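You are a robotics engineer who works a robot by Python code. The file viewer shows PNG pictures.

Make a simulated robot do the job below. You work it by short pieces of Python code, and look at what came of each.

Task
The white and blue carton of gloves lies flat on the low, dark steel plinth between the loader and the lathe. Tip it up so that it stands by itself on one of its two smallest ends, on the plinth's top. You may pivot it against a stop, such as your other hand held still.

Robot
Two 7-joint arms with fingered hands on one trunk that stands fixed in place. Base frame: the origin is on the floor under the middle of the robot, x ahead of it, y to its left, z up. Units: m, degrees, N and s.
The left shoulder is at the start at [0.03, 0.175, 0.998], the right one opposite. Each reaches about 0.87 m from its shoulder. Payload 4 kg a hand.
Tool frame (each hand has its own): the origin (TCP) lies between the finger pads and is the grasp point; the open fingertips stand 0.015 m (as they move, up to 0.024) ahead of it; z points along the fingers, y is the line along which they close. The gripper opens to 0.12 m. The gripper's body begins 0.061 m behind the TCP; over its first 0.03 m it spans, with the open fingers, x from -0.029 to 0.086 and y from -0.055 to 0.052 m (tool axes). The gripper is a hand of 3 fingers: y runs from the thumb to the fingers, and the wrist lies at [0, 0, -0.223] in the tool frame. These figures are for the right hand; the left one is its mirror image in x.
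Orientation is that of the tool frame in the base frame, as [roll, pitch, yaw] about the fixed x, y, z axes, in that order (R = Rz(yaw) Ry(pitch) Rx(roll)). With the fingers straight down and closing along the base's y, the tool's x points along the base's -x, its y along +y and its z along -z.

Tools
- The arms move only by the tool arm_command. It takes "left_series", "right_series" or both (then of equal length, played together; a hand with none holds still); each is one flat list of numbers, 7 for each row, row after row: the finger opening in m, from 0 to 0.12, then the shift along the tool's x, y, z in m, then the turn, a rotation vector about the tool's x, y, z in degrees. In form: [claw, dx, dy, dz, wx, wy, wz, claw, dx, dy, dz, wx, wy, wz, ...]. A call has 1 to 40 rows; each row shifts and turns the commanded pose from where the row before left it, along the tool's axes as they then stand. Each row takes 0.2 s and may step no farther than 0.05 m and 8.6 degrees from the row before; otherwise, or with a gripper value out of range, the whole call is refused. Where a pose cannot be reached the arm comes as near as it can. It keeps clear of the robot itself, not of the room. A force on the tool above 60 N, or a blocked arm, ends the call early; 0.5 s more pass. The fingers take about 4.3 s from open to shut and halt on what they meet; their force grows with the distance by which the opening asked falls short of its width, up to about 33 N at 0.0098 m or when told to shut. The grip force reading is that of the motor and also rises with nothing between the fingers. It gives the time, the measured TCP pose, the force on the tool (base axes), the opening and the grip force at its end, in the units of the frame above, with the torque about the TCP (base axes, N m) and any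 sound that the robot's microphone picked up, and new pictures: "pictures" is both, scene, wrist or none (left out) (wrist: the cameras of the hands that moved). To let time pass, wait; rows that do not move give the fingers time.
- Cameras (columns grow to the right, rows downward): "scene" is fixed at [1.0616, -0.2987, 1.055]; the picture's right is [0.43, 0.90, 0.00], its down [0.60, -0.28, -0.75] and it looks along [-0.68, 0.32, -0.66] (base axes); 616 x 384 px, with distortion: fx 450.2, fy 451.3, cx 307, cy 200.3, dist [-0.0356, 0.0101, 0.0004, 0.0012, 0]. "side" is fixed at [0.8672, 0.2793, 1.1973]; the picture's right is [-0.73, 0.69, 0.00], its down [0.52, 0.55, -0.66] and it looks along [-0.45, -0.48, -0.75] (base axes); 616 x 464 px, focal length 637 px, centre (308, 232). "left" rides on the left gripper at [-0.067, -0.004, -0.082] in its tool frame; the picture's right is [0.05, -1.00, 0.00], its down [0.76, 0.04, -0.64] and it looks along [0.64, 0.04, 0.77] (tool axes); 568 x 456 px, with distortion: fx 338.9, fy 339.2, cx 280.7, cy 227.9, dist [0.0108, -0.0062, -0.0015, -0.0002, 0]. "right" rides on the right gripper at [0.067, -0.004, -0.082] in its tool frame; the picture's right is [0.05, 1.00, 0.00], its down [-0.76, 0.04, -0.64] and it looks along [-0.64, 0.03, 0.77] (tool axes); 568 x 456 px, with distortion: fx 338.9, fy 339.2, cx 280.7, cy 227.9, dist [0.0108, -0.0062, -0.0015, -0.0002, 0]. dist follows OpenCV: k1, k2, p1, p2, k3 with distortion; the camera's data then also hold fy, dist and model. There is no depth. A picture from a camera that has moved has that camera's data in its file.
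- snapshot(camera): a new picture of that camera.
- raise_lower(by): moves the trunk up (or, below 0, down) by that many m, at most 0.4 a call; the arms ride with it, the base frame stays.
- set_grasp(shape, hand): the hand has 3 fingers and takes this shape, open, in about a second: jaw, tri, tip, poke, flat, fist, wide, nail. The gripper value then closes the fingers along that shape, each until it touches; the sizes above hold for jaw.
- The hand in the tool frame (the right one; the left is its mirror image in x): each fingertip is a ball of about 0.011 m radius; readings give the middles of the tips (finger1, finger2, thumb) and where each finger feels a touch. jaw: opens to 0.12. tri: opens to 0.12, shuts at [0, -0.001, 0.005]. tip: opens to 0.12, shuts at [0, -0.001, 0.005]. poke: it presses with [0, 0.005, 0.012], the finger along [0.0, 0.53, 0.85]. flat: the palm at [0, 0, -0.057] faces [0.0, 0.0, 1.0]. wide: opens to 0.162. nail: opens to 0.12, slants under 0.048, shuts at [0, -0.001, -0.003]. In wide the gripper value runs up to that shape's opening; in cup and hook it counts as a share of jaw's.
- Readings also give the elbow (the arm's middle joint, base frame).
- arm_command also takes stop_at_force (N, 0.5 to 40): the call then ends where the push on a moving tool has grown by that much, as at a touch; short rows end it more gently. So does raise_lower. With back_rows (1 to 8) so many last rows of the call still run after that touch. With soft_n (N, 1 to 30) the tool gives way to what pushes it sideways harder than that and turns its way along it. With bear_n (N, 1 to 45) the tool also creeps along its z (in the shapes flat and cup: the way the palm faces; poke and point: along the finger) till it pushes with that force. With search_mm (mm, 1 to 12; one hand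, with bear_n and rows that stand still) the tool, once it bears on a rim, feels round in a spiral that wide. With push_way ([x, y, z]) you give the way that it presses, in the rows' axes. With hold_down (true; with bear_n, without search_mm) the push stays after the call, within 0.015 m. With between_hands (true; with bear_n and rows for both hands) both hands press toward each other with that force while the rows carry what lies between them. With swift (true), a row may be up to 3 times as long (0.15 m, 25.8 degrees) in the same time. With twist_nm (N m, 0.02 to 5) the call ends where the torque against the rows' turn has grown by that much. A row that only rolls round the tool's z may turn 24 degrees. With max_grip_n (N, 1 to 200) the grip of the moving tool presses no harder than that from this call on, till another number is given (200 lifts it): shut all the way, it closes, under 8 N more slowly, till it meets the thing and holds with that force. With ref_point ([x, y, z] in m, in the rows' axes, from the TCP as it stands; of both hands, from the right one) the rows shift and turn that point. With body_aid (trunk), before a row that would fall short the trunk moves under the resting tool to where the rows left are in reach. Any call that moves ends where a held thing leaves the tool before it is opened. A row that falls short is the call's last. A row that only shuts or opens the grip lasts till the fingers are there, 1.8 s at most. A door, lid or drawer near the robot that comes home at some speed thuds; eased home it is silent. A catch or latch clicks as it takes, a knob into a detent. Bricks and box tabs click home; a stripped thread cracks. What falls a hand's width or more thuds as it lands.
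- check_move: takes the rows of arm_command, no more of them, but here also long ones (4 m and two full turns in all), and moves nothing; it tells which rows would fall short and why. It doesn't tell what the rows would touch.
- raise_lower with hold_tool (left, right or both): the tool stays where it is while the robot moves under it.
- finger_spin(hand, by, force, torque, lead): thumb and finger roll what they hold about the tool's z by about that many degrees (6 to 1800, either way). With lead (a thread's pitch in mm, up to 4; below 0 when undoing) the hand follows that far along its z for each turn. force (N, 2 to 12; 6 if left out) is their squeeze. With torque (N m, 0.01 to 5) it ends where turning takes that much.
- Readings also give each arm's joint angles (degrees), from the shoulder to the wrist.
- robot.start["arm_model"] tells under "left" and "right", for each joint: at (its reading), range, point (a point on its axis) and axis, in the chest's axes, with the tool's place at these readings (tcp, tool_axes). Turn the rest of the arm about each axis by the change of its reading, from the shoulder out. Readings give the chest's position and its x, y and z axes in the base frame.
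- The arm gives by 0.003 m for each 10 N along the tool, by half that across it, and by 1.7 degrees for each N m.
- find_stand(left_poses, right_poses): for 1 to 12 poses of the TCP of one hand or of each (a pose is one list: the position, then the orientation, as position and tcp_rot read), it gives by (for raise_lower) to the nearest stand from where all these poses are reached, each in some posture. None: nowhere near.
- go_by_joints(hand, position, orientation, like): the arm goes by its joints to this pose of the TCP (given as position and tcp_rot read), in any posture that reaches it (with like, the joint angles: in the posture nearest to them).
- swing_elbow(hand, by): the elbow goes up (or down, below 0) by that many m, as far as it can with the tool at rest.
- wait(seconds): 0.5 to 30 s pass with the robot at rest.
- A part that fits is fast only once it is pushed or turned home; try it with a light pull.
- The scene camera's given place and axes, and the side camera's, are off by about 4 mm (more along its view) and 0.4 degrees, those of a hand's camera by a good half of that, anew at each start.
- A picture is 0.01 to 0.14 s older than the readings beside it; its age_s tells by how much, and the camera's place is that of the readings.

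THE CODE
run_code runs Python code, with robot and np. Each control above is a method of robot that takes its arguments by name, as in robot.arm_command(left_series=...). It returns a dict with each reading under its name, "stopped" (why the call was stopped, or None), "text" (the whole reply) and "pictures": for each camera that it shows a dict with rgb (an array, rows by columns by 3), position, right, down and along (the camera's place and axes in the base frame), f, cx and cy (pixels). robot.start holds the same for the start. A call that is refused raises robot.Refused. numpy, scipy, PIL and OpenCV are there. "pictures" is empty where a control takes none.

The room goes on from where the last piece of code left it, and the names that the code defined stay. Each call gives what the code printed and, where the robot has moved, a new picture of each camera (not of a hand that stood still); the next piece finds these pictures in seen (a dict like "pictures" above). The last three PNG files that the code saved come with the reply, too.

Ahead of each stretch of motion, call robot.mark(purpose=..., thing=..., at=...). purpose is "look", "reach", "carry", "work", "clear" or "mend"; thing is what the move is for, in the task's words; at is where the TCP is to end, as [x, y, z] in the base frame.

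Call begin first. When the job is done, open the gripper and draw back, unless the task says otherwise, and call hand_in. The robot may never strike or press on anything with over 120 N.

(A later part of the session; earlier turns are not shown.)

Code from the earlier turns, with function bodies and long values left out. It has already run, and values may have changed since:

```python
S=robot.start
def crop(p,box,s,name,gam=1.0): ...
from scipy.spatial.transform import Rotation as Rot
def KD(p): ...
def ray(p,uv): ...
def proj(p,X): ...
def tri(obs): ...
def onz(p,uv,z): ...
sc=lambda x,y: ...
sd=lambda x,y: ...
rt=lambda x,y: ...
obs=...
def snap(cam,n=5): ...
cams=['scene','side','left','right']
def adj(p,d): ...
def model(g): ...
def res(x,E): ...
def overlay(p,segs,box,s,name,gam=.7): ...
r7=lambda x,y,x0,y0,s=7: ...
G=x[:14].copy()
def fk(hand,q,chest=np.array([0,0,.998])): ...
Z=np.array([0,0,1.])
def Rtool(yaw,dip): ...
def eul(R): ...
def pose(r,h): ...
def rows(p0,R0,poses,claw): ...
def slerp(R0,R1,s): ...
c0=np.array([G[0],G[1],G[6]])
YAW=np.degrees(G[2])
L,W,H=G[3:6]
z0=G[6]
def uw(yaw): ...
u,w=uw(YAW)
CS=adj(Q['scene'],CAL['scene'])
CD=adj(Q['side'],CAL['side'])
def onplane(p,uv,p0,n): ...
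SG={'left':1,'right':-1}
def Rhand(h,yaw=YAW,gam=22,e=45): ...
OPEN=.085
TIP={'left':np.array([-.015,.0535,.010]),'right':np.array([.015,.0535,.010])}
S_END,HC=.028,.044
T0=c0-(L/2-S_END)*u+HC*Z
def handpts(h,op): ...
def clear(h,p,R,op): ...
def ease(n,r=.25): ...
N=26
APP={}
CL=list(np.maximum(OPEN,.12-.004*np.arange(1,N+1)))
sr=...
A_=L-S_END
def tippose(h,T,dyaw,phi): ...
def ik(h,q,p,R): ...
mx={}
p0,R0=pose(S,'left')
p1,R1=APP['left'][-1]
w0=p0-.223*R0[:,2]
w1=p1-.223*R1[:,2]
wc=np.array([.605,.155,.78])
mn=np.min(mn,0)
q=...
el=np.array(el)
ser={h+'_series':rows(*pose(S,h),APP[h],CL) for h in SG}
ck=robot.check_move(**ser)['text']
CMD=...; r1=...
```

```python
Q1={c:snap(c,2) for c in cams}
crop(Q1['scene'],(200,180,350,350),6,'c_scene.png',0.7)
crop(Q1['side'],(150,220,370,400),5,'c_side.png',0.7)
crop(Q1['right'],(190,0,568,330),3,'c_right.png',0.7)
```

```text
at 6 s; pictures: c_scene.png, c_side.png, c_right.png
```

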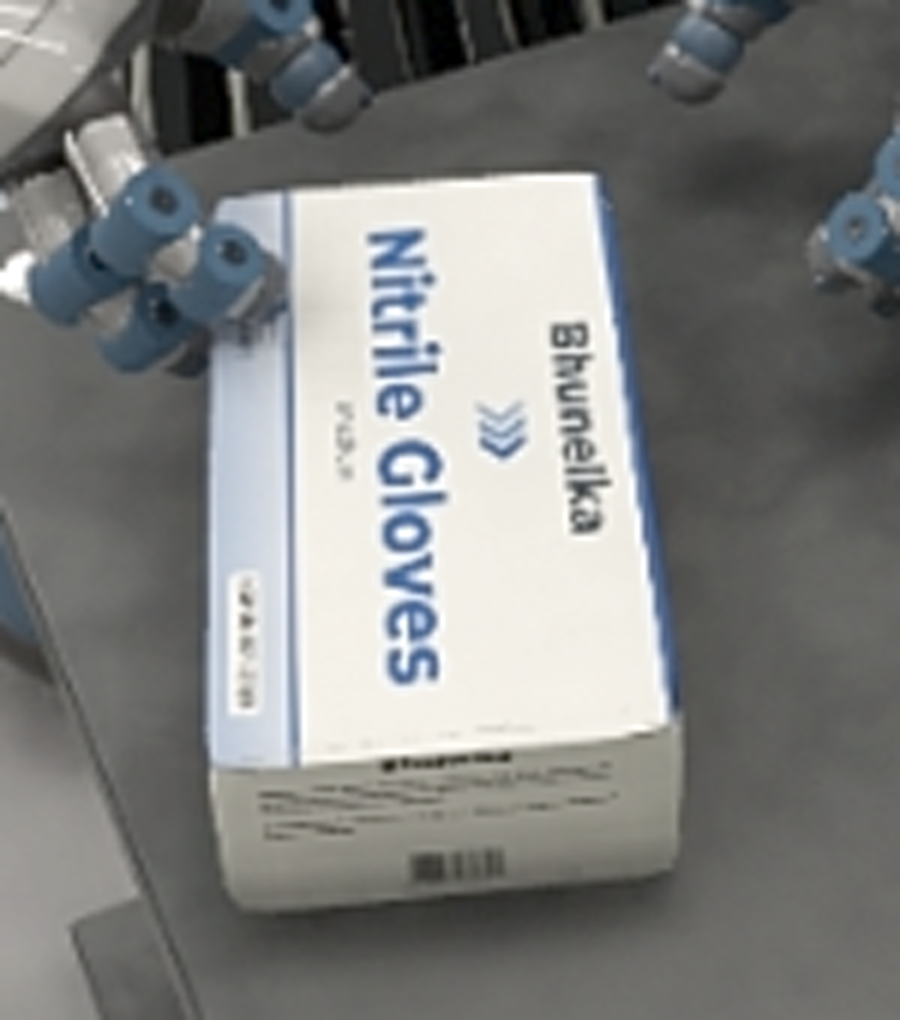

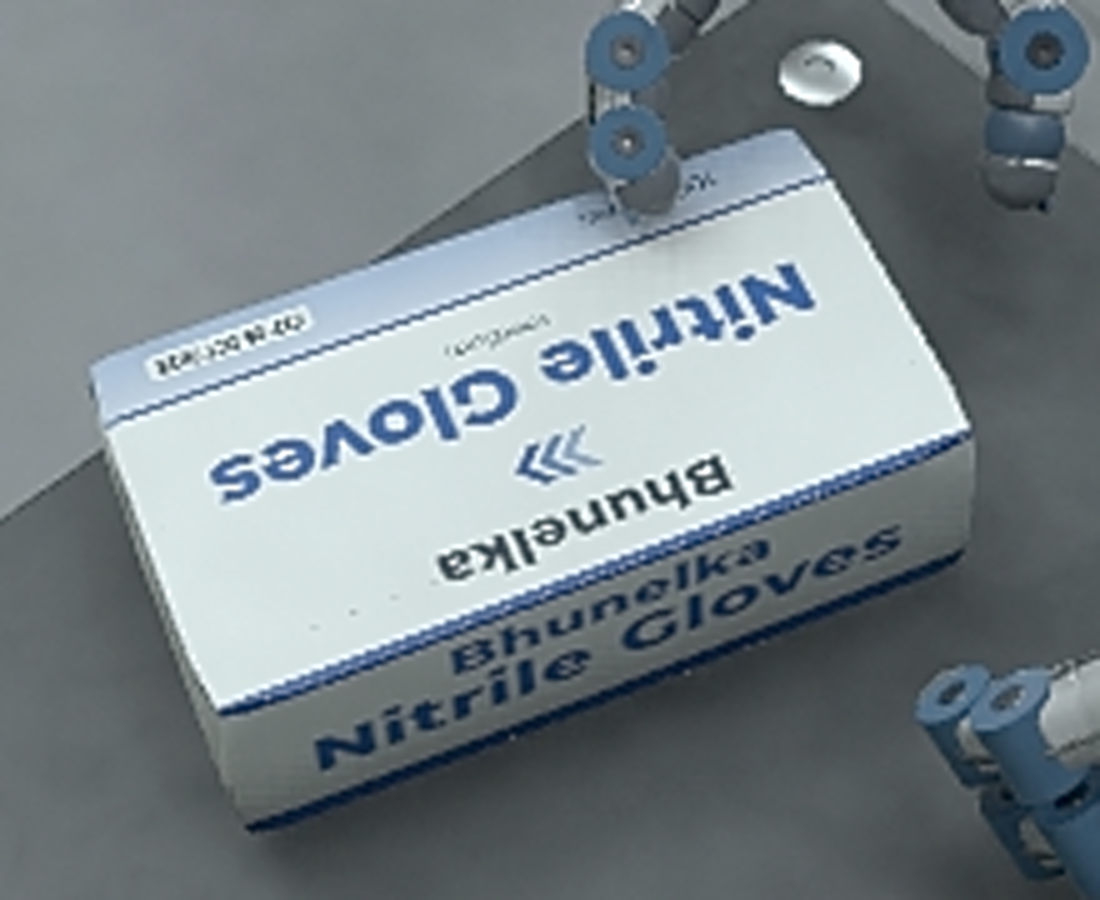

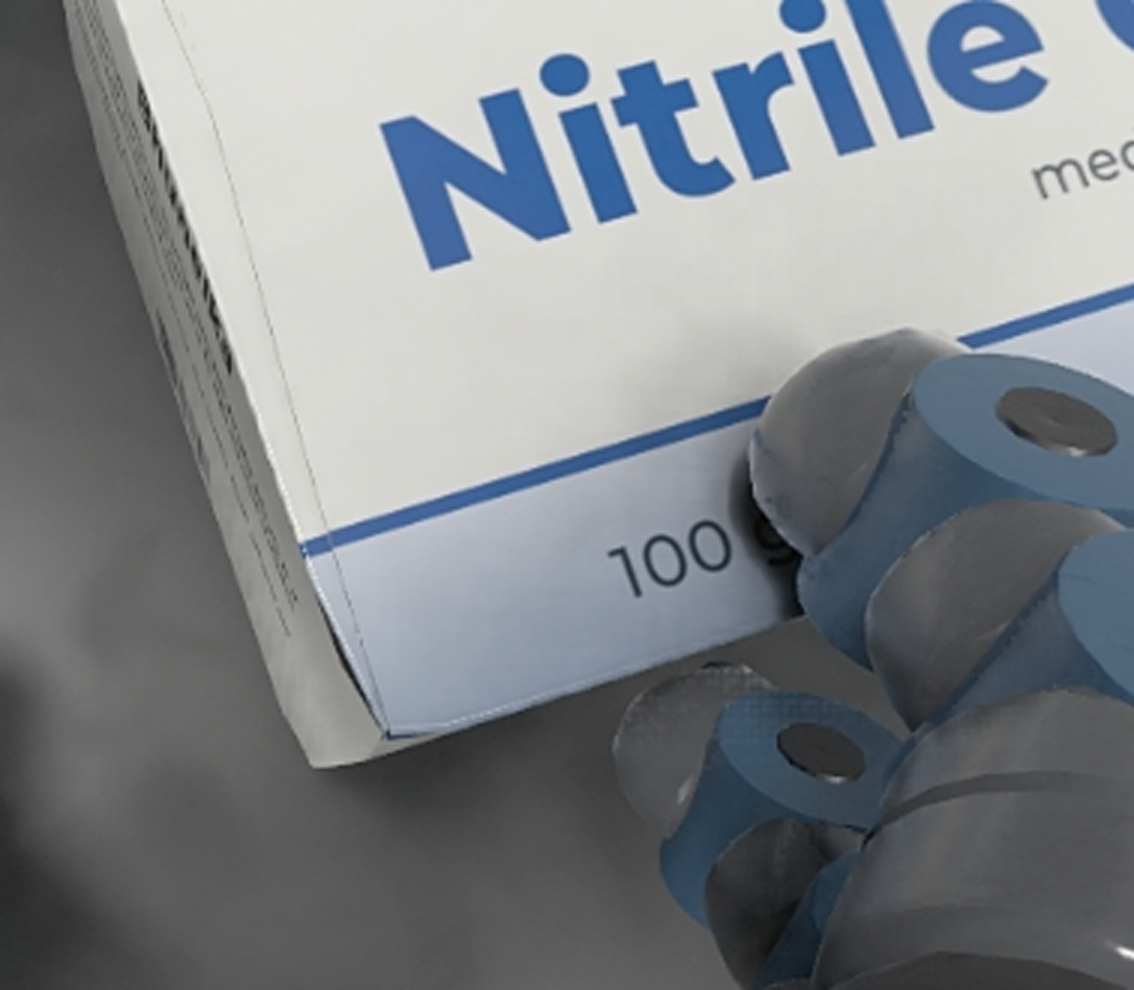

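```python
s1=lambda x,y:(CS,np.array(r7(x,y,200,180,6)));d1=lambda x,y:(CD,np.array(r7(x,y,150,220,5)))
o1={'A':[s1(218,201),d1(792,127)],'B':[s1(599,172),d1(972,430)],'C':[s1(680,721),d1(219,711)],'D':[s1(209,767),d1(90,366)]}
o0={k:[(CS,obs[k][0][1]),(CD,obs[k][1][1])] for k in 'ABCD'}
X0=np.array([tri(o0[k])[0] for k in 'ABCD']);X1=np.array([tri(o1[k])[0] for k in 'ABCD'])
print(X0,X1,[tri(o1[k])[1] for k in 'ABCD'],sep='\n')
Rm=Rot.align_vectors(X1-X1.mean(0),X0-X0.mean(0))[0];print(Rm.as_euler('xyz',degrees=True),X1.mean(0)-X0.mean(0))
YAW1=YAW+Rm.as_euler('xyz',degrees=True)[2];c1=c0+(X1.mean(0)-X0.mean(0))*[1,1,0];u1,w1=uw(YAW1);print(YAW1,c1)
B=lambda X:np.array([(X-c1)@u1,(X-c1)@w1,X[2]])
pr,Rr=pose(r1,'right');pl,Rl=pose(r1,'left')
for t in r1['right_fingertips']+[[0.0202,0.0567,0.0172],[-0.0079,0.0554,0.017]]:print(pr+Rr@t,B(pr+Rr@t))
for t in r1['left_fingertips']:print('L',B(pl+Rl@t))
print('half',L/2,W/2)
for uv,z in [((303,548),z0+H),((150,120),z0+H),((500,708),z0+H),((790,620),z0+H),((280,700),z0),((100,180),z0)]:
    print(B(onz(Q1['right'],np.array(r7(*uv,190,0,3))),z)) if 0 else B(onz(Q1['right'],np.array(r7(*uv,190,0,3)),z)))
for uv in [(305,91),(180,50),(60,4)]:print('left cam',B(onz(Q1['left'],np.array(uv,float),z0)))
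print('thumb tri',tri([s1(333,97),d1(1018,172)]),pr+Rr@r1['right_fingertips'][2])
```

```text
Traceback (most recent call last):
  File "code15", line 15
    print(B(onz(Q1['right'],np.array(r7(*uv,190,0,3))),z)) if 0 else B(onz(Q1['right'],np.array(r7(*uv,190,0,3)),z)))
                                                                                                                    ^
SyntaxError: unmatched ')'
at 6 s; pictures: none, as the robot has not moved
```

```python
s1=lambda x,y:(CS,np.array(r7(x,y,200,180,6)));d1=lambda x,y:(CD,np.array(r7(x,y,150,220,5)))
o1={'A':[s1(218,201),d1(792,127)],'B':[s1(599,172),d1(972,430)],'C':[s1(680,721),d1(219,711)],'D':[s1(209,767),d1(90,366)]}
o0={k:[(CS,obs[k][0][1]),(CD,obs[k][1][1])] for k in 'ABCD'}
X0=np.array([tri(o0[k])[0] for k in 'ABCD']);X1=np.array([tri(o1[k])[0] for k in 'ABCD'])
print(X0,X1,[tri(o1[k])[1] for k in 'ABCD'],sep='\n')
Rm=Rot.align_vectors(X1-X1.mean(0),X0-X0.mean(0))[0];print(Rm.as_euler('xyz',degrees=True),X1.mean(0)-X0.mean(0))
YAW1=YAW+Rm.as_euler('xyz',degrees=True)[2];c1=c0+(X1.mean(0)-X0.mean(0))*[1,1,0];u1,w1=uw(YAW1);print(YAW1,c1)
B=lambda X:np.array([(X-c1)@u1,(X-c1)@w1,X[2]])
pr,Rr=pose(r1,'right');pl,Rl=pose(r1,'left')
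for t in list(r1['right_fingertips'])+[[0.0202,0.0567,0.0172],[-0.0079,0.0554,0.017]]:print(pr+Rr@t,B(pr+Rr@t))
for t in r1['left_fingertips']:print('L',B(pl+Rl@t))
print('half',L/2,W/2)
for uv,z in [((303,548),z0+H),((150,120),z0+H),((500,708),z0+H),((790,620),z0+H),((280,700),z0),((100,180),z0)]:
    print(B(onz(Q1['right'],np.array(r7(*uv,190,0,3)),z)))
for uv in [(305,91),(180,50),(60,4)]:print('left cam',B(onz(Q1['left'],np.array(uv,float),z0)))
print('thumb tri',tri([s1(333,97),d1(1018,172)]),pr+Rr@r1['right_fingertips'][2])
```

```text
[[ 0.4821 -0.121   0.4941]
 [ 0.5155 -0.0081  0.4934]
 [ 0.7165 -0.0701  0.4951]
 [ 0.682  -0.1832  0.4924]]
[[ 0.4499 -0.152   0.4913]
 [ 0.4894 -0.041   0.4922]
 [ 0.6872 -0.1108  0.4936]
 [ 0.6474 -0.2224  0.4909]]
[[array([-0., -0.]), array([-0.,  0.])], [array([-0.1, -0.2]), array([-0.1,  0.3])], [array([-0.2, -0.2]), array([-0.2,  0.3])], [array([-0., -0.]), array([-0.1,  0. ])]]
[ 0.3355 -0.2576 -2.4645] [-0.0306 -0.0359 -0.0017]
-19.502535031888105 [ 0.5681 -0.1313  0.4278]
[ 0.5003 -0.1568  0.506 ] [-0.0554 -0.0466  0.506 ]
[ 0.4832 -0.1772  0.4763] [-0.0647 -0.0716  0.4763]
[ 0.4071 -0.0994  0.4828] [-0.1624 -0.0236  0.4828]
[ 0.5067 -0.1531  0.4935] [-0.0506 -0.041   0.4935]
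[ 0.4939 -0.1678  0.4732] [-0.0577 -0.0591  0.4732]
L [-0.068   0.1288  0.4865]
L [-0.0777  0.1486  0.4658]
L [-0.1699  0.0961  0.4787]
half 0.10663544287467198 0.06045988004310575
[-0.1054 -0.0343  0.4929]
[-0.1064  0.0145  0.4929]
[-0.0912 -0.0562  0.4929]
[-0.058  -0.0571  0.4929]
[-0.1048 -0.0444  0.4278]
[-0.1061  0.0504  0.4278]
left cam [-0.1056  0.0526  0.4278]
left cam [-0.0406  0.0556  0.4278]
left cam [0.0261 0.0555 0.4278]
thumb tri (array([ 0.4093, -0.0995,  0.4828]), [array([-0. , -0.1]), array([-0.1,  0.1])]) [ 0.4071 -0.0994  0.4828]
at 6 s; pictures: none, as the robot has not moved
```

```python
c0,YAW,u,w=c1,YAW1,u1,w1
W=.119
TIP={'left':np.array([-.0147,.0522,.0054]),'right':np.array([.015,.053,.005])}
T0=c0-(L/2-S_END)*u+HC*Z;print(T0)
print(robot.check_move(left_series=[OPEN,0,0,0,0,0,0],right_series=[OPEN,0,0,0,0,0,0])['text'])
for h in SG:
    print(h,'cmd',CMD[h][0]+np.array(r1[h+'_fingertips'])@CMD[h][1].T)
    p,R=pose(r1,h);print(h,'meas',p+np.array(r1[h+'_fingertips'])@R.T)
```

```text
[ 0.4939 -0.1051  0.4718]
every row is in reach
left fingertips at the last pose, as now bent (base frame): [[0.547, 0.014, 0.486], [0.545, 0.036, 0.465], [0.44, 0.017, 0.477]]
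right fingertips at the last pose, as now bent (base frame): [[0.501, -0.154, 0.494], [0.482, -0.175, 0.464], [0.405, -0.099, 0.476]]
left cmd [[0.5475 0.0146 0.4849]
 [0.545  0.0365 0.4642]
 [0.4405 0.0177 0.477 ]]
left meas [[0.5469 0.0128 0.4865]
 [0.5444 0.0347 0.4658]
 [0.44   0.0159 0.4787]]
right cmd [[ 0.5002 -0.1551  0.4932]
 [ 0.4818 -0.1755  0.4642]
 [ 0.4048 -0.0991  0.4758]]
right meas [[ 0.5003 -0.1568  0.506 ]
 [ 0.4832 -0.1772  0.4763]
 [ 0.4071 -0.0994  0.4828]]
at 6 s; pictures: scene, side
```

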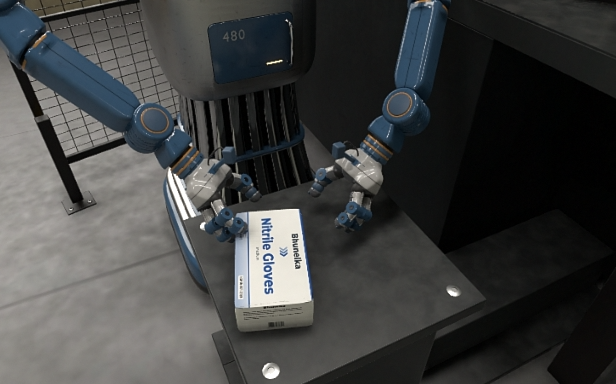

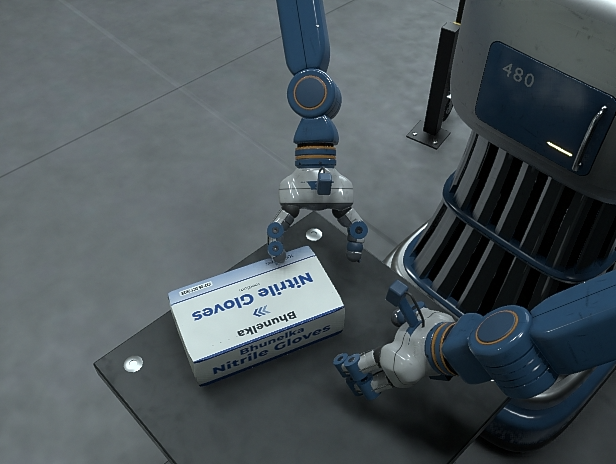

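```python
from scipy.interpolate import PchipInterpolator as PC
Wd=lambda b:np.array([c0[0],c0[1],0])+b[0]*u+b[1]*w+b[2]*Z
bs={h:B(CMD[h][0]+CMD[h][1]@TIP[h]) for h in SG};print(bs)
ue=-(L/2-S_END);we=W/2+.011+.008;ze=z0+HC
n=12;b=bs['right']
pathR=PC([0,3,5,7,9,12],[b,[b[0],b[1]-.002,.511],[b[0]-.007,b[1]-.013,.518],[ue+.003,-we-.002,.510],[ue,-we-.002,.488],[ue,-we,ze]])(np.arange(1,n+1))
pathL=[bs['left']+s*(np.array([ue,we,ze])-bs['left']) for s in ease(n,.3)]
MV={}
for h,pa in (('left',pathL),('right',pathR)):
    MV[h]=[]
    for b_,s in zip(pa,ease(n)):
        R=slerp(CMD[h][1],Rhand(h,YAW),s);MV[h].append((Wd(b_)-R@TIP[h],R))
print([round(clear('right',*m,OPEN)[0],3) for m in MV['right']])
def series(MV):return {h+'_series':rows(*CMD[h],MV[h],OPEN) for h in MV}
ser=series(MV);ck=robot.check_move(**ser)['text'];print(ck)
if ck.startswith('every row'):
    robot.mark(purpose='mend',thing='carton of gloves',at=[float(v) for v in MV['right'][-1][0]])
    r2=robot.arm_command(**ser,pictures='both');print(r2['text'])
    CMD={h:MV[h][-1] for h in SG}
    for h in SG:
        p,R=pose(r2,h);print(h,[B(p+R@t) for t in r2[h+'_fingertips']])
```

```text
{'left': array([-0.0681,  0.1307,  0.4849]), 'right': array([-0.0597, -0.0498,  0.4854])}
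[np.float64(-0.011), np.float64(-0.003), np.float64(-0.002), np.float64(0.002), np.float64(0.009), np.float64(0.011), np.float64(0.011), np.float64(0.007), np.float64(0.007), np.float64(0.007), np.float64(0.006), np.float64(0.005)]
every row is in reach
left fingertips at the last pose, as now bent (base frame): [[0.52, -0.031, 0.474], [0.519, -0.01, 0.452], [0.413, -0.024, 0.465]]
right fingertips at the last pose, as now bent (base frame): [[0.474, -0.175, 0.48], [0.454, -0.195, 0.451], [0.381, -0.116, 0.462]]
time: 8.7
left_position: [0.4669, -0.0194, 0.4671]
left_tcp_rot: [-179.7, 45.1, 92.7]
left_contact_force: [-0.6, -0.6, -0.1]
left_moment: [0.0, -0.02, 0.02]
left_opening: 0.0845
left_gripper_force: 0.0
left_shape: jaw
left_fingertips: [[-0.0147, 0.0522, 0.0054], [0.0155, 0.0516, 0.0045], [-0.0004, -0.0541, 0.0023]]
left_joint angles: [35.5, 104.6, 34.8, 67.4, -33.1, 25.6, -5.8]
left_elbow: [0.3001, 0.293, 0.8356]
right_position: [0.4199, -0.1538, 0.4644]
right_tcp_rot: [179.9, -45.0, 48.6]
right_contact_force: [0.2, -0.4, 0.2]
right_moment: [0.0, -0.01, 0.0]
right_opening: 0.085
right_gripper_force: 0.2
right_shape: jaw
right_fingertips: [[0.0154, 0.0526, 0.0048], [-0.0153, 0.0531, 0.0051], [0.0005, -0.0545, 0.0041]]
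right_joint angles: [66.5, 93.8, 30.2, 96.1, -15.6, -7.0, -16.2]
right_elbow: [0.1785, -0.4329, 0.8463]
left joints allow a turn about the tool's z of: [180.0, -240.0]
right joints allow a turn about the tool's z of: [300.0, -280.0]
trunk travel left (down, up): [-0.059, 0.481]
chest position: [0.0007, 0.0004, 0.998]
chest axes: [[1.0, -0.0001, -0.0005], [0.0001, 1.0, 0.0001], [0.0005, -0.0001, 1.0]]
left [array([-0.079 ,  0.0781,  0.4735]), array([-0.0878,  0.0982,  0.4528]), array([-0.1822,  0.0497,  0.466 ])]
right [array([-0.078 , -0.0771,  0.472 ]), array([-0.0856, -0.0972,  0.45  ]), array([-0.1815, -0.0473,  0.4618])]
at 9 s; pictures: scene, right, left, side
```

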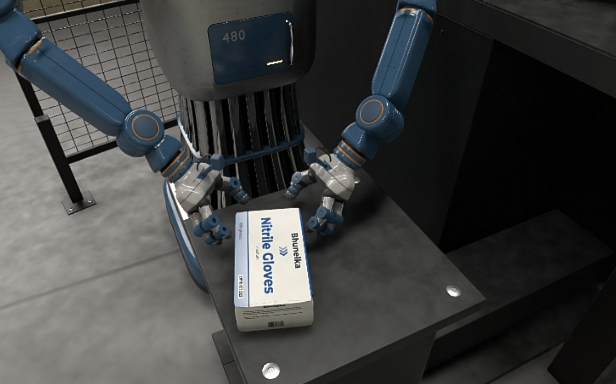

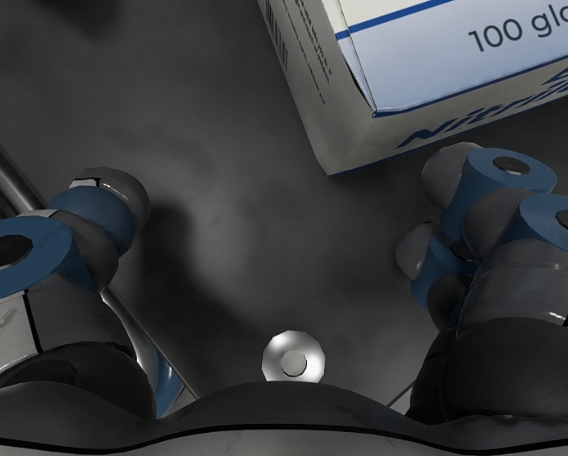

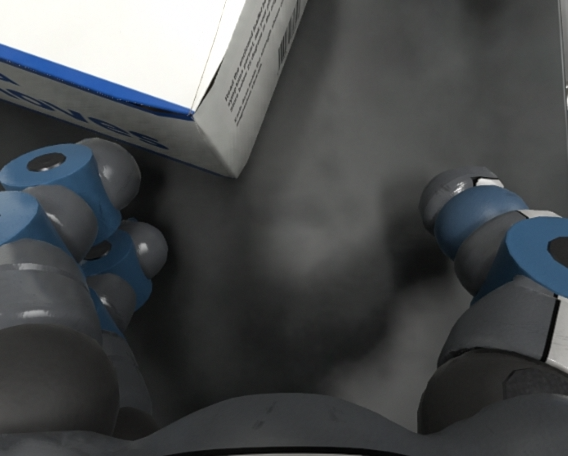

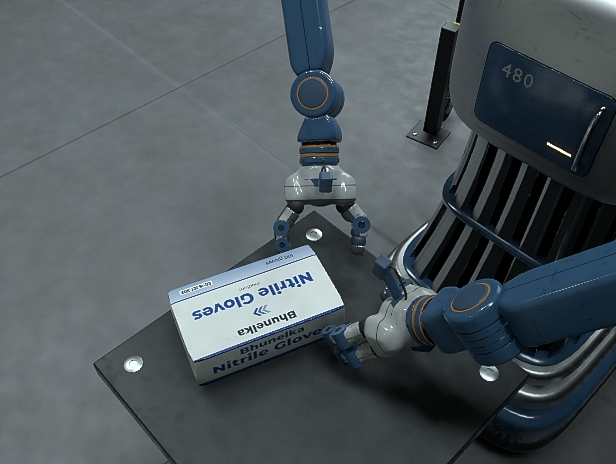

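```python
def report(r):
    print('stopped',r['stopped'])
    for h in SG:
        p,R=pose(r,h);F=np.array(r[h+'_contact_force']);tip=p+R@r[h+'_fingertips'][0]
        M=np.array(r[h+'_moment'])+np.cross(p-tip,F)
        print(h,'tips',[B(p+R@t) for t in r[h+'_fingertips']],'F(u,w,z)',np.round([F@u,F@w,F[2]],1),'M_w',round(M@w,3))
robot.mark(purpose='reach',thing='carton of gloves',at=[float(v) for v in CMD['right'][0]+.009*w])
ref=[float(v) for v in CMD['right'][1].T@(T0-CMD['right'][0])]
still=[OPEN,0,0,0,0,0,0]*8
r3=robot.arm_command(left_series=still,right_series=still,bear_n=9,between_hands=True,ref_point=ref,pictures='both')
print(r3['text']);report(r3)
ck=robot.check_move(left_series=still[:7],right_series=still[:7]);print(ck['text'])
```

```text
time: 10.8
left_position: [0.465, -0.0309, 0.467]
left_tcp_rot: [179.9, 44.9, 93.7]
left_contact_force: [2.1, 8.0, 0.7]
left_mean force: [0.86, 4.3, 0.39]
left_moment: [-0.03, -0.05, 0.53]
left_opening: 0.0849
left_gripper_force: 0.0
left_shape: jaw
left_fingertips: [[-0.0134, 0.0567, 0.0046], [0.0155, 0.0516, 0.0045], [-0.0004, -0.0541, 0.0023]]
left_touch: [[-0.0181, 0.0593, 0.0163], -, -]
left_joint angles: [34.5, 104.4, 33.7, 69.1, -32.9, 22.4, -4.0]
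left_elbow: [0.3009, 0.2926, 0.838]
right_position: [0.4236, -0.1422, 0.4648]
right_tcp_rot: [179.5, -44.8, 47.6]
right_contact_force: [-3.7, -9.4, 0.9]
right_mean force: [-2.21, -4.09, 0.88]
right_moment: [0.01, -0.06, -0.57]
right_opening: 0.0865
right_gripper_force: 0.2
right_shape: jaw
right_fingertips: [[0.013, 0.0564, 0.0054], [-0.0153, 0.0531, 0.0051], [0.0005, -0.0545, 0.0041]]
right_touch: [[0.0197, 0.0589, 0.0165], -, -]
right_joint angles: [65.0, 94.5, 30.0, 96.7, -14.7, -10.1, -15.5]
right_elbow: [0.1841, -0.4295, 0.8472]
left joints allow a turn about the tool's z of: [190.0, -240.0]
right joints allow a turn about the tool's z of: [290.0, -280.0]
trunk travel left (down, up): [-0.059, 0.481]
chest position: [0.0005, 0.0005, 0.998]
chest axes: [[1.0, -0.0001, -0.0002], [0.0001, 1.0, 0.0], [0.0002, 0.0, 1.0]]
stopped None
left tips [array([-0.0736,  0.0709,  0.4733]), array([-0.0863,  0.0878,  0.4529]), array([-0.1796,  0.0371,  0.4656])] F(u,w,z) [-0.7  8.2  0.7] M_w -0.013
right tips [array([-0.0756, -0.0688,  0.4705]), array([-0.0865, -0.0862,  0.4507]), array([-0.1813, -0.034 ,  0.4619])] F(u,w,z) [ -0.3 -10.1   0.9] M_w 0.0
every row is in reach
left fingertips at the last pose, as now bent (base frame): [[0.518, -0.044, 0.473], [0.513, -0.026, 0.452], [0.408, -0.039, 0.464]]
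right fingertips at the last pose, as now bent (base frame): [[0.475, -0.166, 0.471], [0.46, -0.179, 0.451], [0.386, -0.101, 0.462]]
at 11 s; pictures: scene, right, left, side
```

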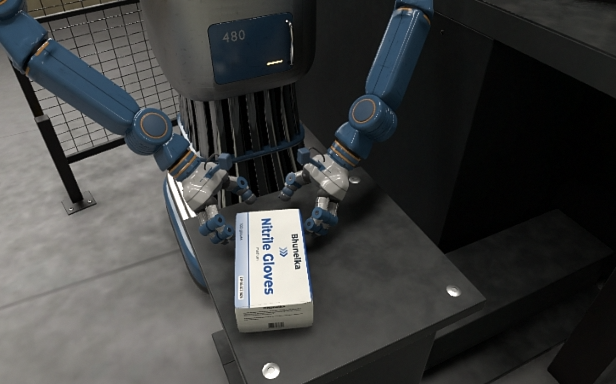

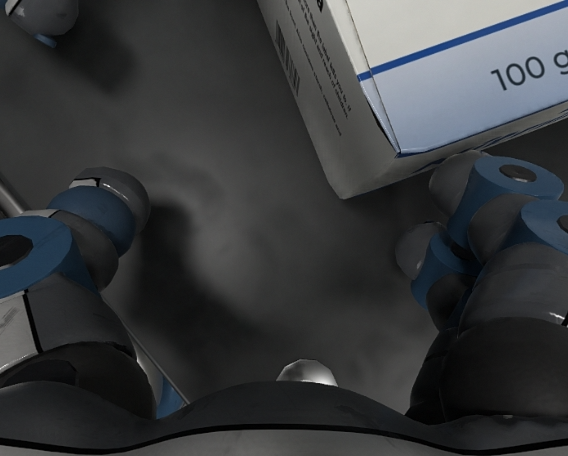

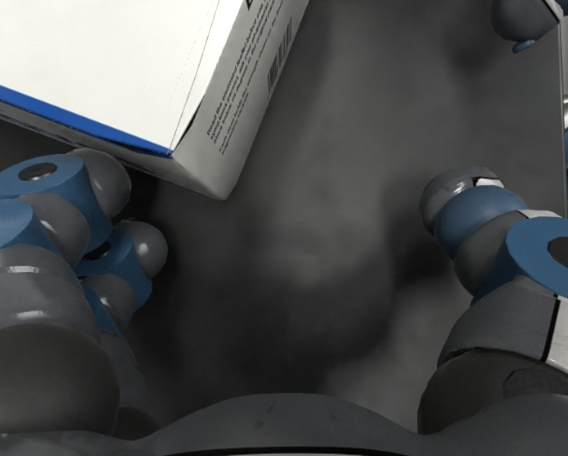

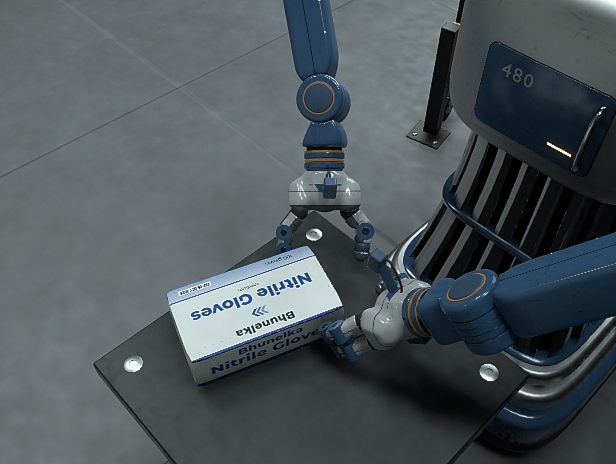

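```python
for h in SG:
    ft=np.array(ck[h+' fingertips at the last pose, as now bent (base frame)'])
    R=CMD[h][1];p=(ft-np.array(r3[h+'_fingertips'])@R.T).mean(0);print(h,B(p)-B(CMD[h][0]));CMD[h]=(p,R)
A_,HC=.181,.044
Tn=Wd([-.0745,.001,z0+HC])
Eu=PC([0,20,35,50,60,90],[L/2,.094,.068,.037,.024,.024]);Ew=PC([0,60,90],[.001,.013,.013])
def Tof(th,dz=0):
    t=np.radians(th);return Wd([Eu(th)-A_*np.cos(t)+HC*np.sin(t),Ew(th),z0+A_*np.sin(t)+HC*np.cos(t)+dz])
def carry(Ts,go=True,bear=9):
    global Tn,CMD
    MV={h:[(CMD[h][0]+T-Tn,CMD[h][1]) for T in Ts] for h in SG};ser=series(MV)
    t=robot.check_move(**ser)['text']
    if not go or not t.startswith('every row'):print(t);return
    ref=[float(v) for v in CMD['right'][1].T@(Tn-CMD['right'][0])]
    robot.mark(purpose='work',thing='carton of gloves',at=[float(v) for v in MV['right'][-1][0]])
    r=robot.arm_command(**ser,bear_n=bear,between_hands=True,ref_point=ref,pictures='both')
    CMD={h:MV[h][-1] for h in SG};Tn=Ts[-1];print(r['text']);report(r);print('T',B(Tn));return r
carry([Tof(t) for t in range(5,91,5)],go=False)
q=r3['left_joint angles']
for t in range(10,91,10):
    q=ik('left',q,CMD['left'][0]+Tof(t)-Tn,CMD['left'][1]);print(t,B(Tof(t)),fk('left',q)[2][3],round(q[3]))
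r4=carry([Tof(35*s) for s in ease(12)])
```

```text
left [-0.0003 -0.0167  0.0008]
right [0.0003 0.0168 0.0004]
every row is in reach
left fingertips at the last pose, as now bent (base frame): [[0.657, -0.08, 0.61], [0.652, -0.061, 0.589], [0.546, -0.075, 0.601]]
right fingertips at the last pose, as now bent (base frame): [[0.613, -0.202, 0.608], [0.598, -0.215, 0.589], [0.524, -0.137, 0.6]]
10 [-0.0679  0.0042  0.5026] [0.3116 0.2947 0.8632] 74
20 [-0.061   0.0071  0.5311] [0.3194 0.3006 0.8873] 78
30 [-0.0569  0.0095  0.5564] [0.3245 0.306  0.909 ] 81
40 [-0.0529  0.0114  0.5779] [0.3278 0.3093 0.9269] 84
50 [-0.0456  0.0126  0.5948] [0.3307 0.309  0.9396] 84
60 [-0.0284  0.013   0.6066] [0.3351 0.3006 0.9441] 81
70 [0.0034 0.013  0.613 ] [0.3419 0.2793 0.9379] 73
80 [0.0359 0.013  0.6137] [0.3473 0.2509 0.9251] 61
90 [0.068  0.013  0.6088] [0.3492 0.2099 0.905 ] 46
time: 13.7
left_position: [0.4875, -0.0244, 0.5603]
left_tcp_rot: [-179.6, 44.7, 94.2]
left_contact_force: [3.6, 10.3, -0.7]
left_moment: [0.0, 0.06, 0.65]
left_opening: 0.0847
left_gripper_force: 0.0
left_shape: jaw
left_fingertips: [[-0.0155, 0.0514, 0.0051], [0.0155, 0.0516, 0.0045], [-0.0004, -0.0541, 0.0023]]
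left_touch: [[-0.0215, 0.0553, 0.0162], -, -]
left_joint angles: [31.2, 89.2, 33.0, 82.7, -29.1, 20.8, 4.3]
left_elbow: [0.3252, 0.3147, 0.9221]
right_position: [0.4445, -0.1442, 0.5596]
right_tcp_rot: [-179.9, -44.6, 47.1]
right_contact_force: [-4.0, -9.0, -0.9]
right_moment: [0.05, 0.07, -0.59]
right_opening: 0.0844
right_gripper_force: 0.1
right_shape: jaw
right_fingertips: [[0.0163, 0.0521, 0.0051], [-0.0153, 0.0531, 0.0051], [0.0005, -0.0545, 0.0041]]
right_touch: [[0.0217, 0.0542, 0.0172], -, -]
right_joint angles: [58.8, 79.1, 30.9, 110.6, -6.3, -14.0, -10.2]
right_elbow: [0.2158, -0.4446, 0.9328]
left joints allow a turn about the tool's z of: [200.0, -240.0]
right joints allow a turn about the tool's z of: [280.0, -300.0]
trunk travel left (down, up): [-0.059, 0.481]
chest position: [0.0009, 0.0005, 0.998]
chest axes: [[1.0, 0.0, -0.0006], [0.0, 1.0, 0.0001], [0.0006, -0.0001, 1.0]]
stopped None
left tips [array([-0.0586,  0.0809,  0.5673]), array([-0.0675,  0.1016,  0.5459]), array([-0.1605,  0.0506,  0.5592])] F(u,w,z) [-0.  10.9 -0.7] M_w 0.02
right tips [array([-0.0583, -0.0601,  0.5673]), array([-0.0663, -0.0811,  0.5452]), array([-0.1609, -0.0288,  0.5571])] F(u,w,z) [-0.8 -9.8 -0.9] M_w 0.04
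T [-0.055   0.0105  0.5677]
at 14 s; pictures: scene, right, left, side
```

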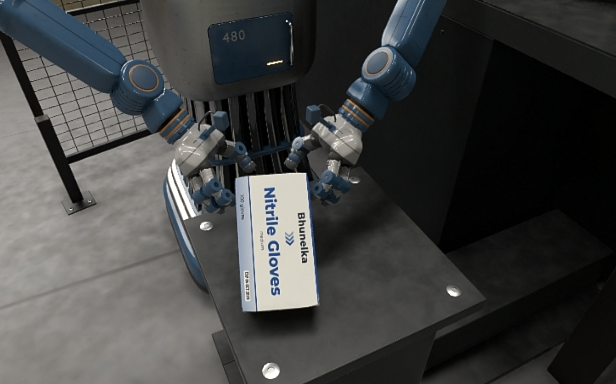

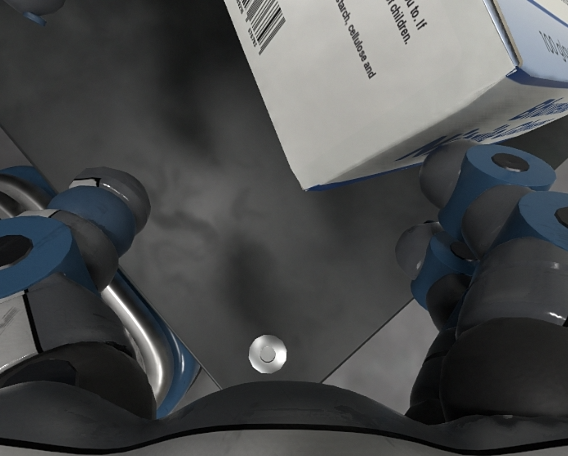

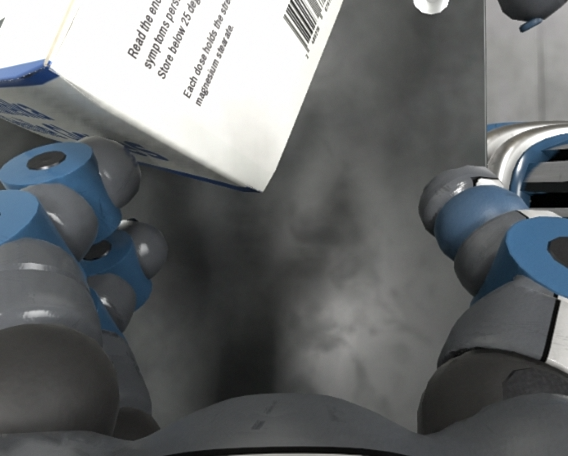

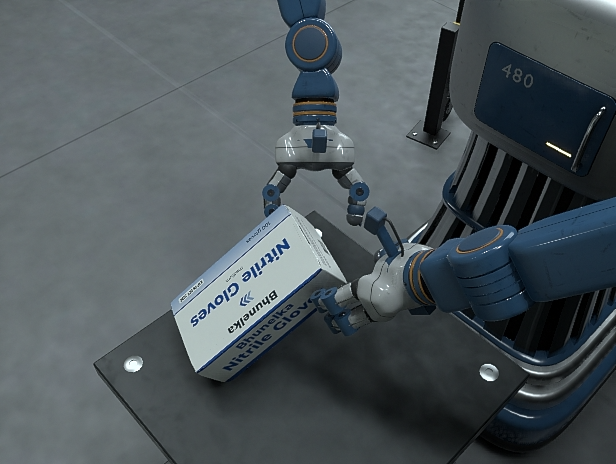

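```python
Q4={c:snap(c,2) for c in ['scene','side']}
crop(Q4['scene'],(200,160,350,330),6,'c_scene.png',0.7)
crop(Q4['side'],(150,195,370,395),5,'c_side.png',0.7)
```

```text
at 14 s; pictures: c_scene.png, c_side.png
```

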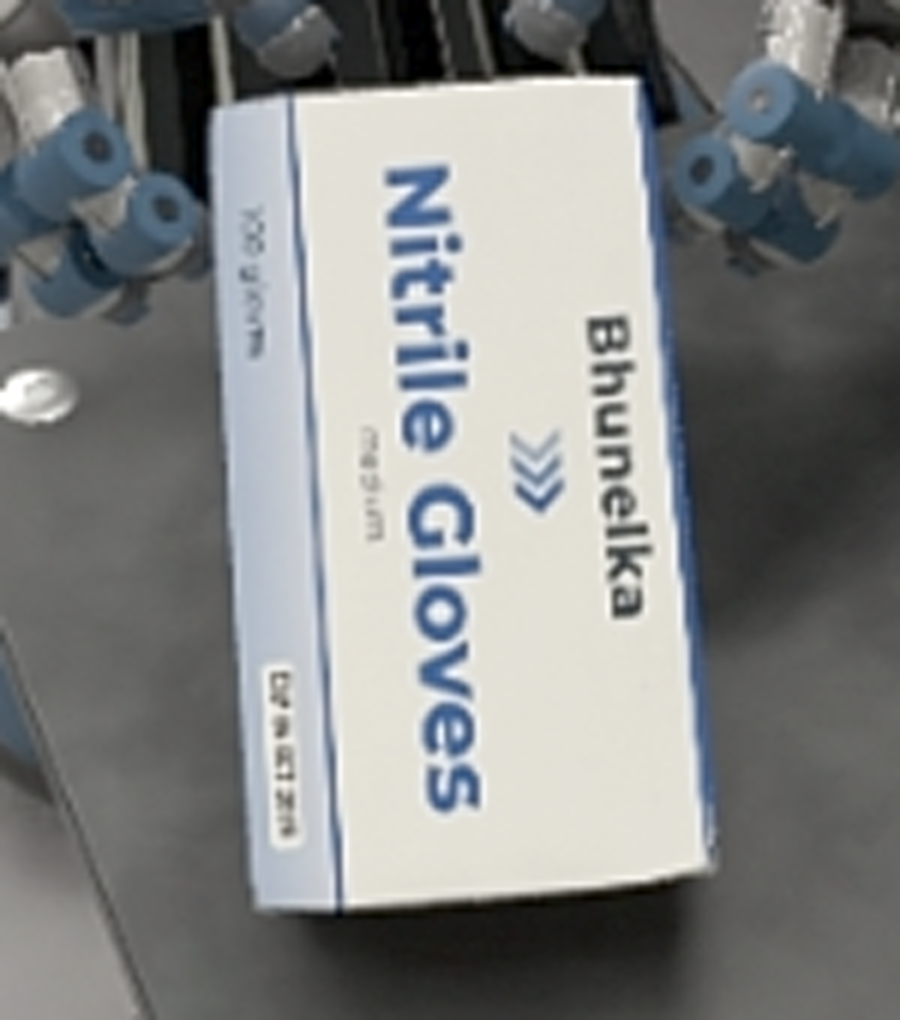

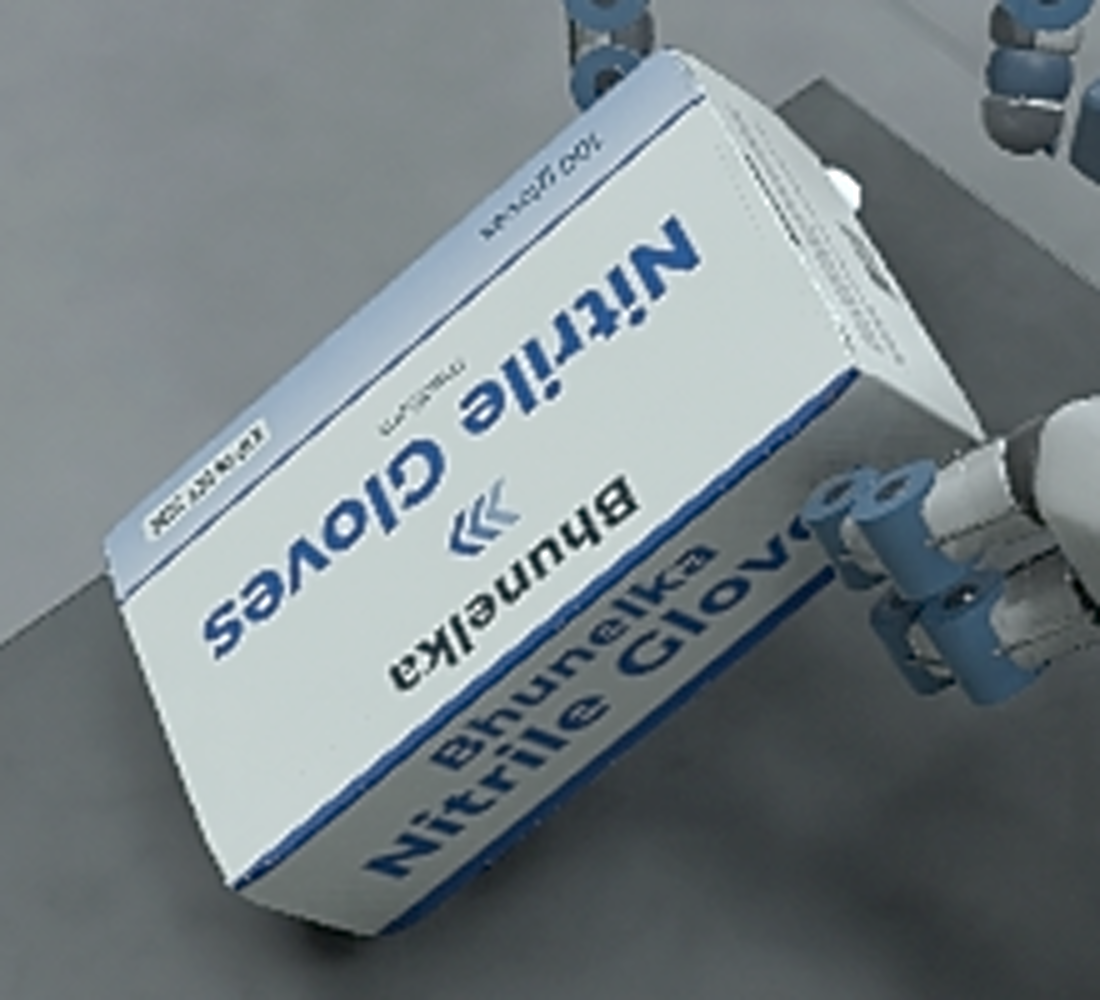

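```python
u0,w0_=uw(np.degrees(G[2]));cb=np.array([G[0],G[1],G[6]])
LOC=np.c_[(X0-cb)@u0,(X0-cb)@w0_,X0[:,2]-z0];print(LOC)
def boxpose(sp,so,dp,do,r):
    T=[tri([(CS,np.array(r7(*a,*so))),(CD,np.array(r7(*b,*do)))]) for a,b in zip(sp,dp)]
    Xn=np.array([t[0] for t in T]);print('px err',np.abs([t[1] for t in T]).max())
    Rm=Rot.align_vectors(Xn-Xn.mean(0),LOC-LOC.mean(0))[0];t=Xn.mean(0)-Rm.apply(LOC.mean(0));M=Rm.as_matrix()
    print('fit mm',np.round(1000*np.abs(Rm.apply(LOC)+t-Xn).max(),1),'yaw,roll,tilt',Rm.as_euler('ZXY',degrees=True))
    print('pivot edge',B(t+M@[L/2,-W/2,0]),B(t+M@[L/2,W/2,0]),'front edge',B(t+M@[L/2,0,H]))
    for h in SG:
        p,R=pose(r,h);print(h,'tip in box',M.T@(p+R@r[h+'_fingertips'][0]-t))
    return t,M
bp=boxpose([(213,105),(648,76),(715,870),(256,912)],(200,160,6),[(667,47),(858,372),(232,888),(102,545)],(150,195,5),r4)
```

```text
[[-0.1039 -0.0587  0.0663]
 [-0.105   0.0591  0.0656]
 [ 0.1053  0.0588  0.0673]
 [ 0.1054 -0.0595  0.0646]]
px err 0.6
fit mm 1.6 yaw,roll,tilt [-19.6784  -0.0725  36.1834]
pivot edge [ 0.068  -0.0493  0.4278] [0.0684 0.0697 0.4277] front edge [0.1066 0.0101 0.4802]
left tip in box [-0.0784  0.0702  0.0377]
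right tip in box [-0.0777 -0.0708  0.0381]
at 14 s; pictures: none, as the robot has not moved
```

```python
A_,HC=.176,.040
Tn=Wd([-.0505,.0105,.564])
Eu=PC([20,36.2,50,60,90],[.098,.068,.042,.031,.031])
r5=carry([Tof(36.2+(68-36.2)*s,-.001*s) for s in ease(11)])
Q5={c:snap(c,2) for c in ['scene','side']}
crop(Q5['scene'],(200,160,350,330),6,'c_scene.png',0.7)
crop(Q5['side'],(150,185,370,385),5,'c_side.png',0.7)
```

```text
time: 16.2
left_position: [0.538, -0.0383, 0.6034]
left_tcp_rot: [-179.7, 45.1, 94.1]
left_contact_force: [2.2, 8.5, -0.5]
left_moment: [-0.02, 0.01, 0.52]
left_opening: 0.0839
left_gripper_force: 0.0
left_shape: jaw
left_fingertips: [[-0.0159, 0.0524, 0.0045], [0.0155, 0.0516, 0.0045], [-0.0004, -0.0541, 0.0023]]
left_touch: [[-0.0222, 0.0553, 0.0155], -, -]
left_joint angles: [25.5, 88.0, 36.2, 74.0, -26.1, 28.7, 5.8]
left_elbow: [0.3394, 0.2858, 0.9384]
right_position: [0.4955, -0.16, 0.6012]
right_tcp_rot: [179.6, -44.8, 47.6]
right_contact_force: [-3.7, -8.3, 0.8]
right_moment: [0.01, -0.05, -0.55]
right_opening: 0.0854
right_gripper_force: 0.1
right_shape: jaw
right_fingertips: [[0.0159, 0.0523, 0.0049], [-0.0153, 0.0531, 0.0051], [0.0005, -0.0545, 0.0041]]
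right_touch: [[0.0212, 0.0551, 0.017], -, -]
right_joint angles: [53.2, 72.4, 32.2, 106.5, -1.4, -7.2, -6.8]
right_elbow: [0.2443, -0.4353, 0.9782]
left joints allow a turn about the tool's z of: [200.0, -220.0]
right joints allow a turn about the tool's z of: [290.0, -310.0]
trunk travel left (down, up): [-0.059, 0.481]
chest position: [0.0006, 0.0005, 0.998]
chest axes: [[1.0, 0.0, -0.0003], [0.0, 1.0, 0.0], [0.0003, 0.0, 1.0]]
stopped None
left tips [array([-0.0055,  0.0852,  0.6113]), array([-0.0152,  0.1052,  0.5891]), array([-0.1083,  0.0544,  0.6023])] F(u,w,z) [-0.8  8.7 -0.5] M_w -0.018
right tips [array([-0.005 , -0.0583,  0.6092]), array([-0.0128, -0.0789,  0.5871]), array([-0.1076, -0.0268,  0.5984])] F(u,w,z) [-0.7 -9.1  0.8] M_w 0.005
T [0.0022 0.013  0.605 ]
at 16 s; pictures: scene, right, left, side, c_scene.png, c_side.png
```

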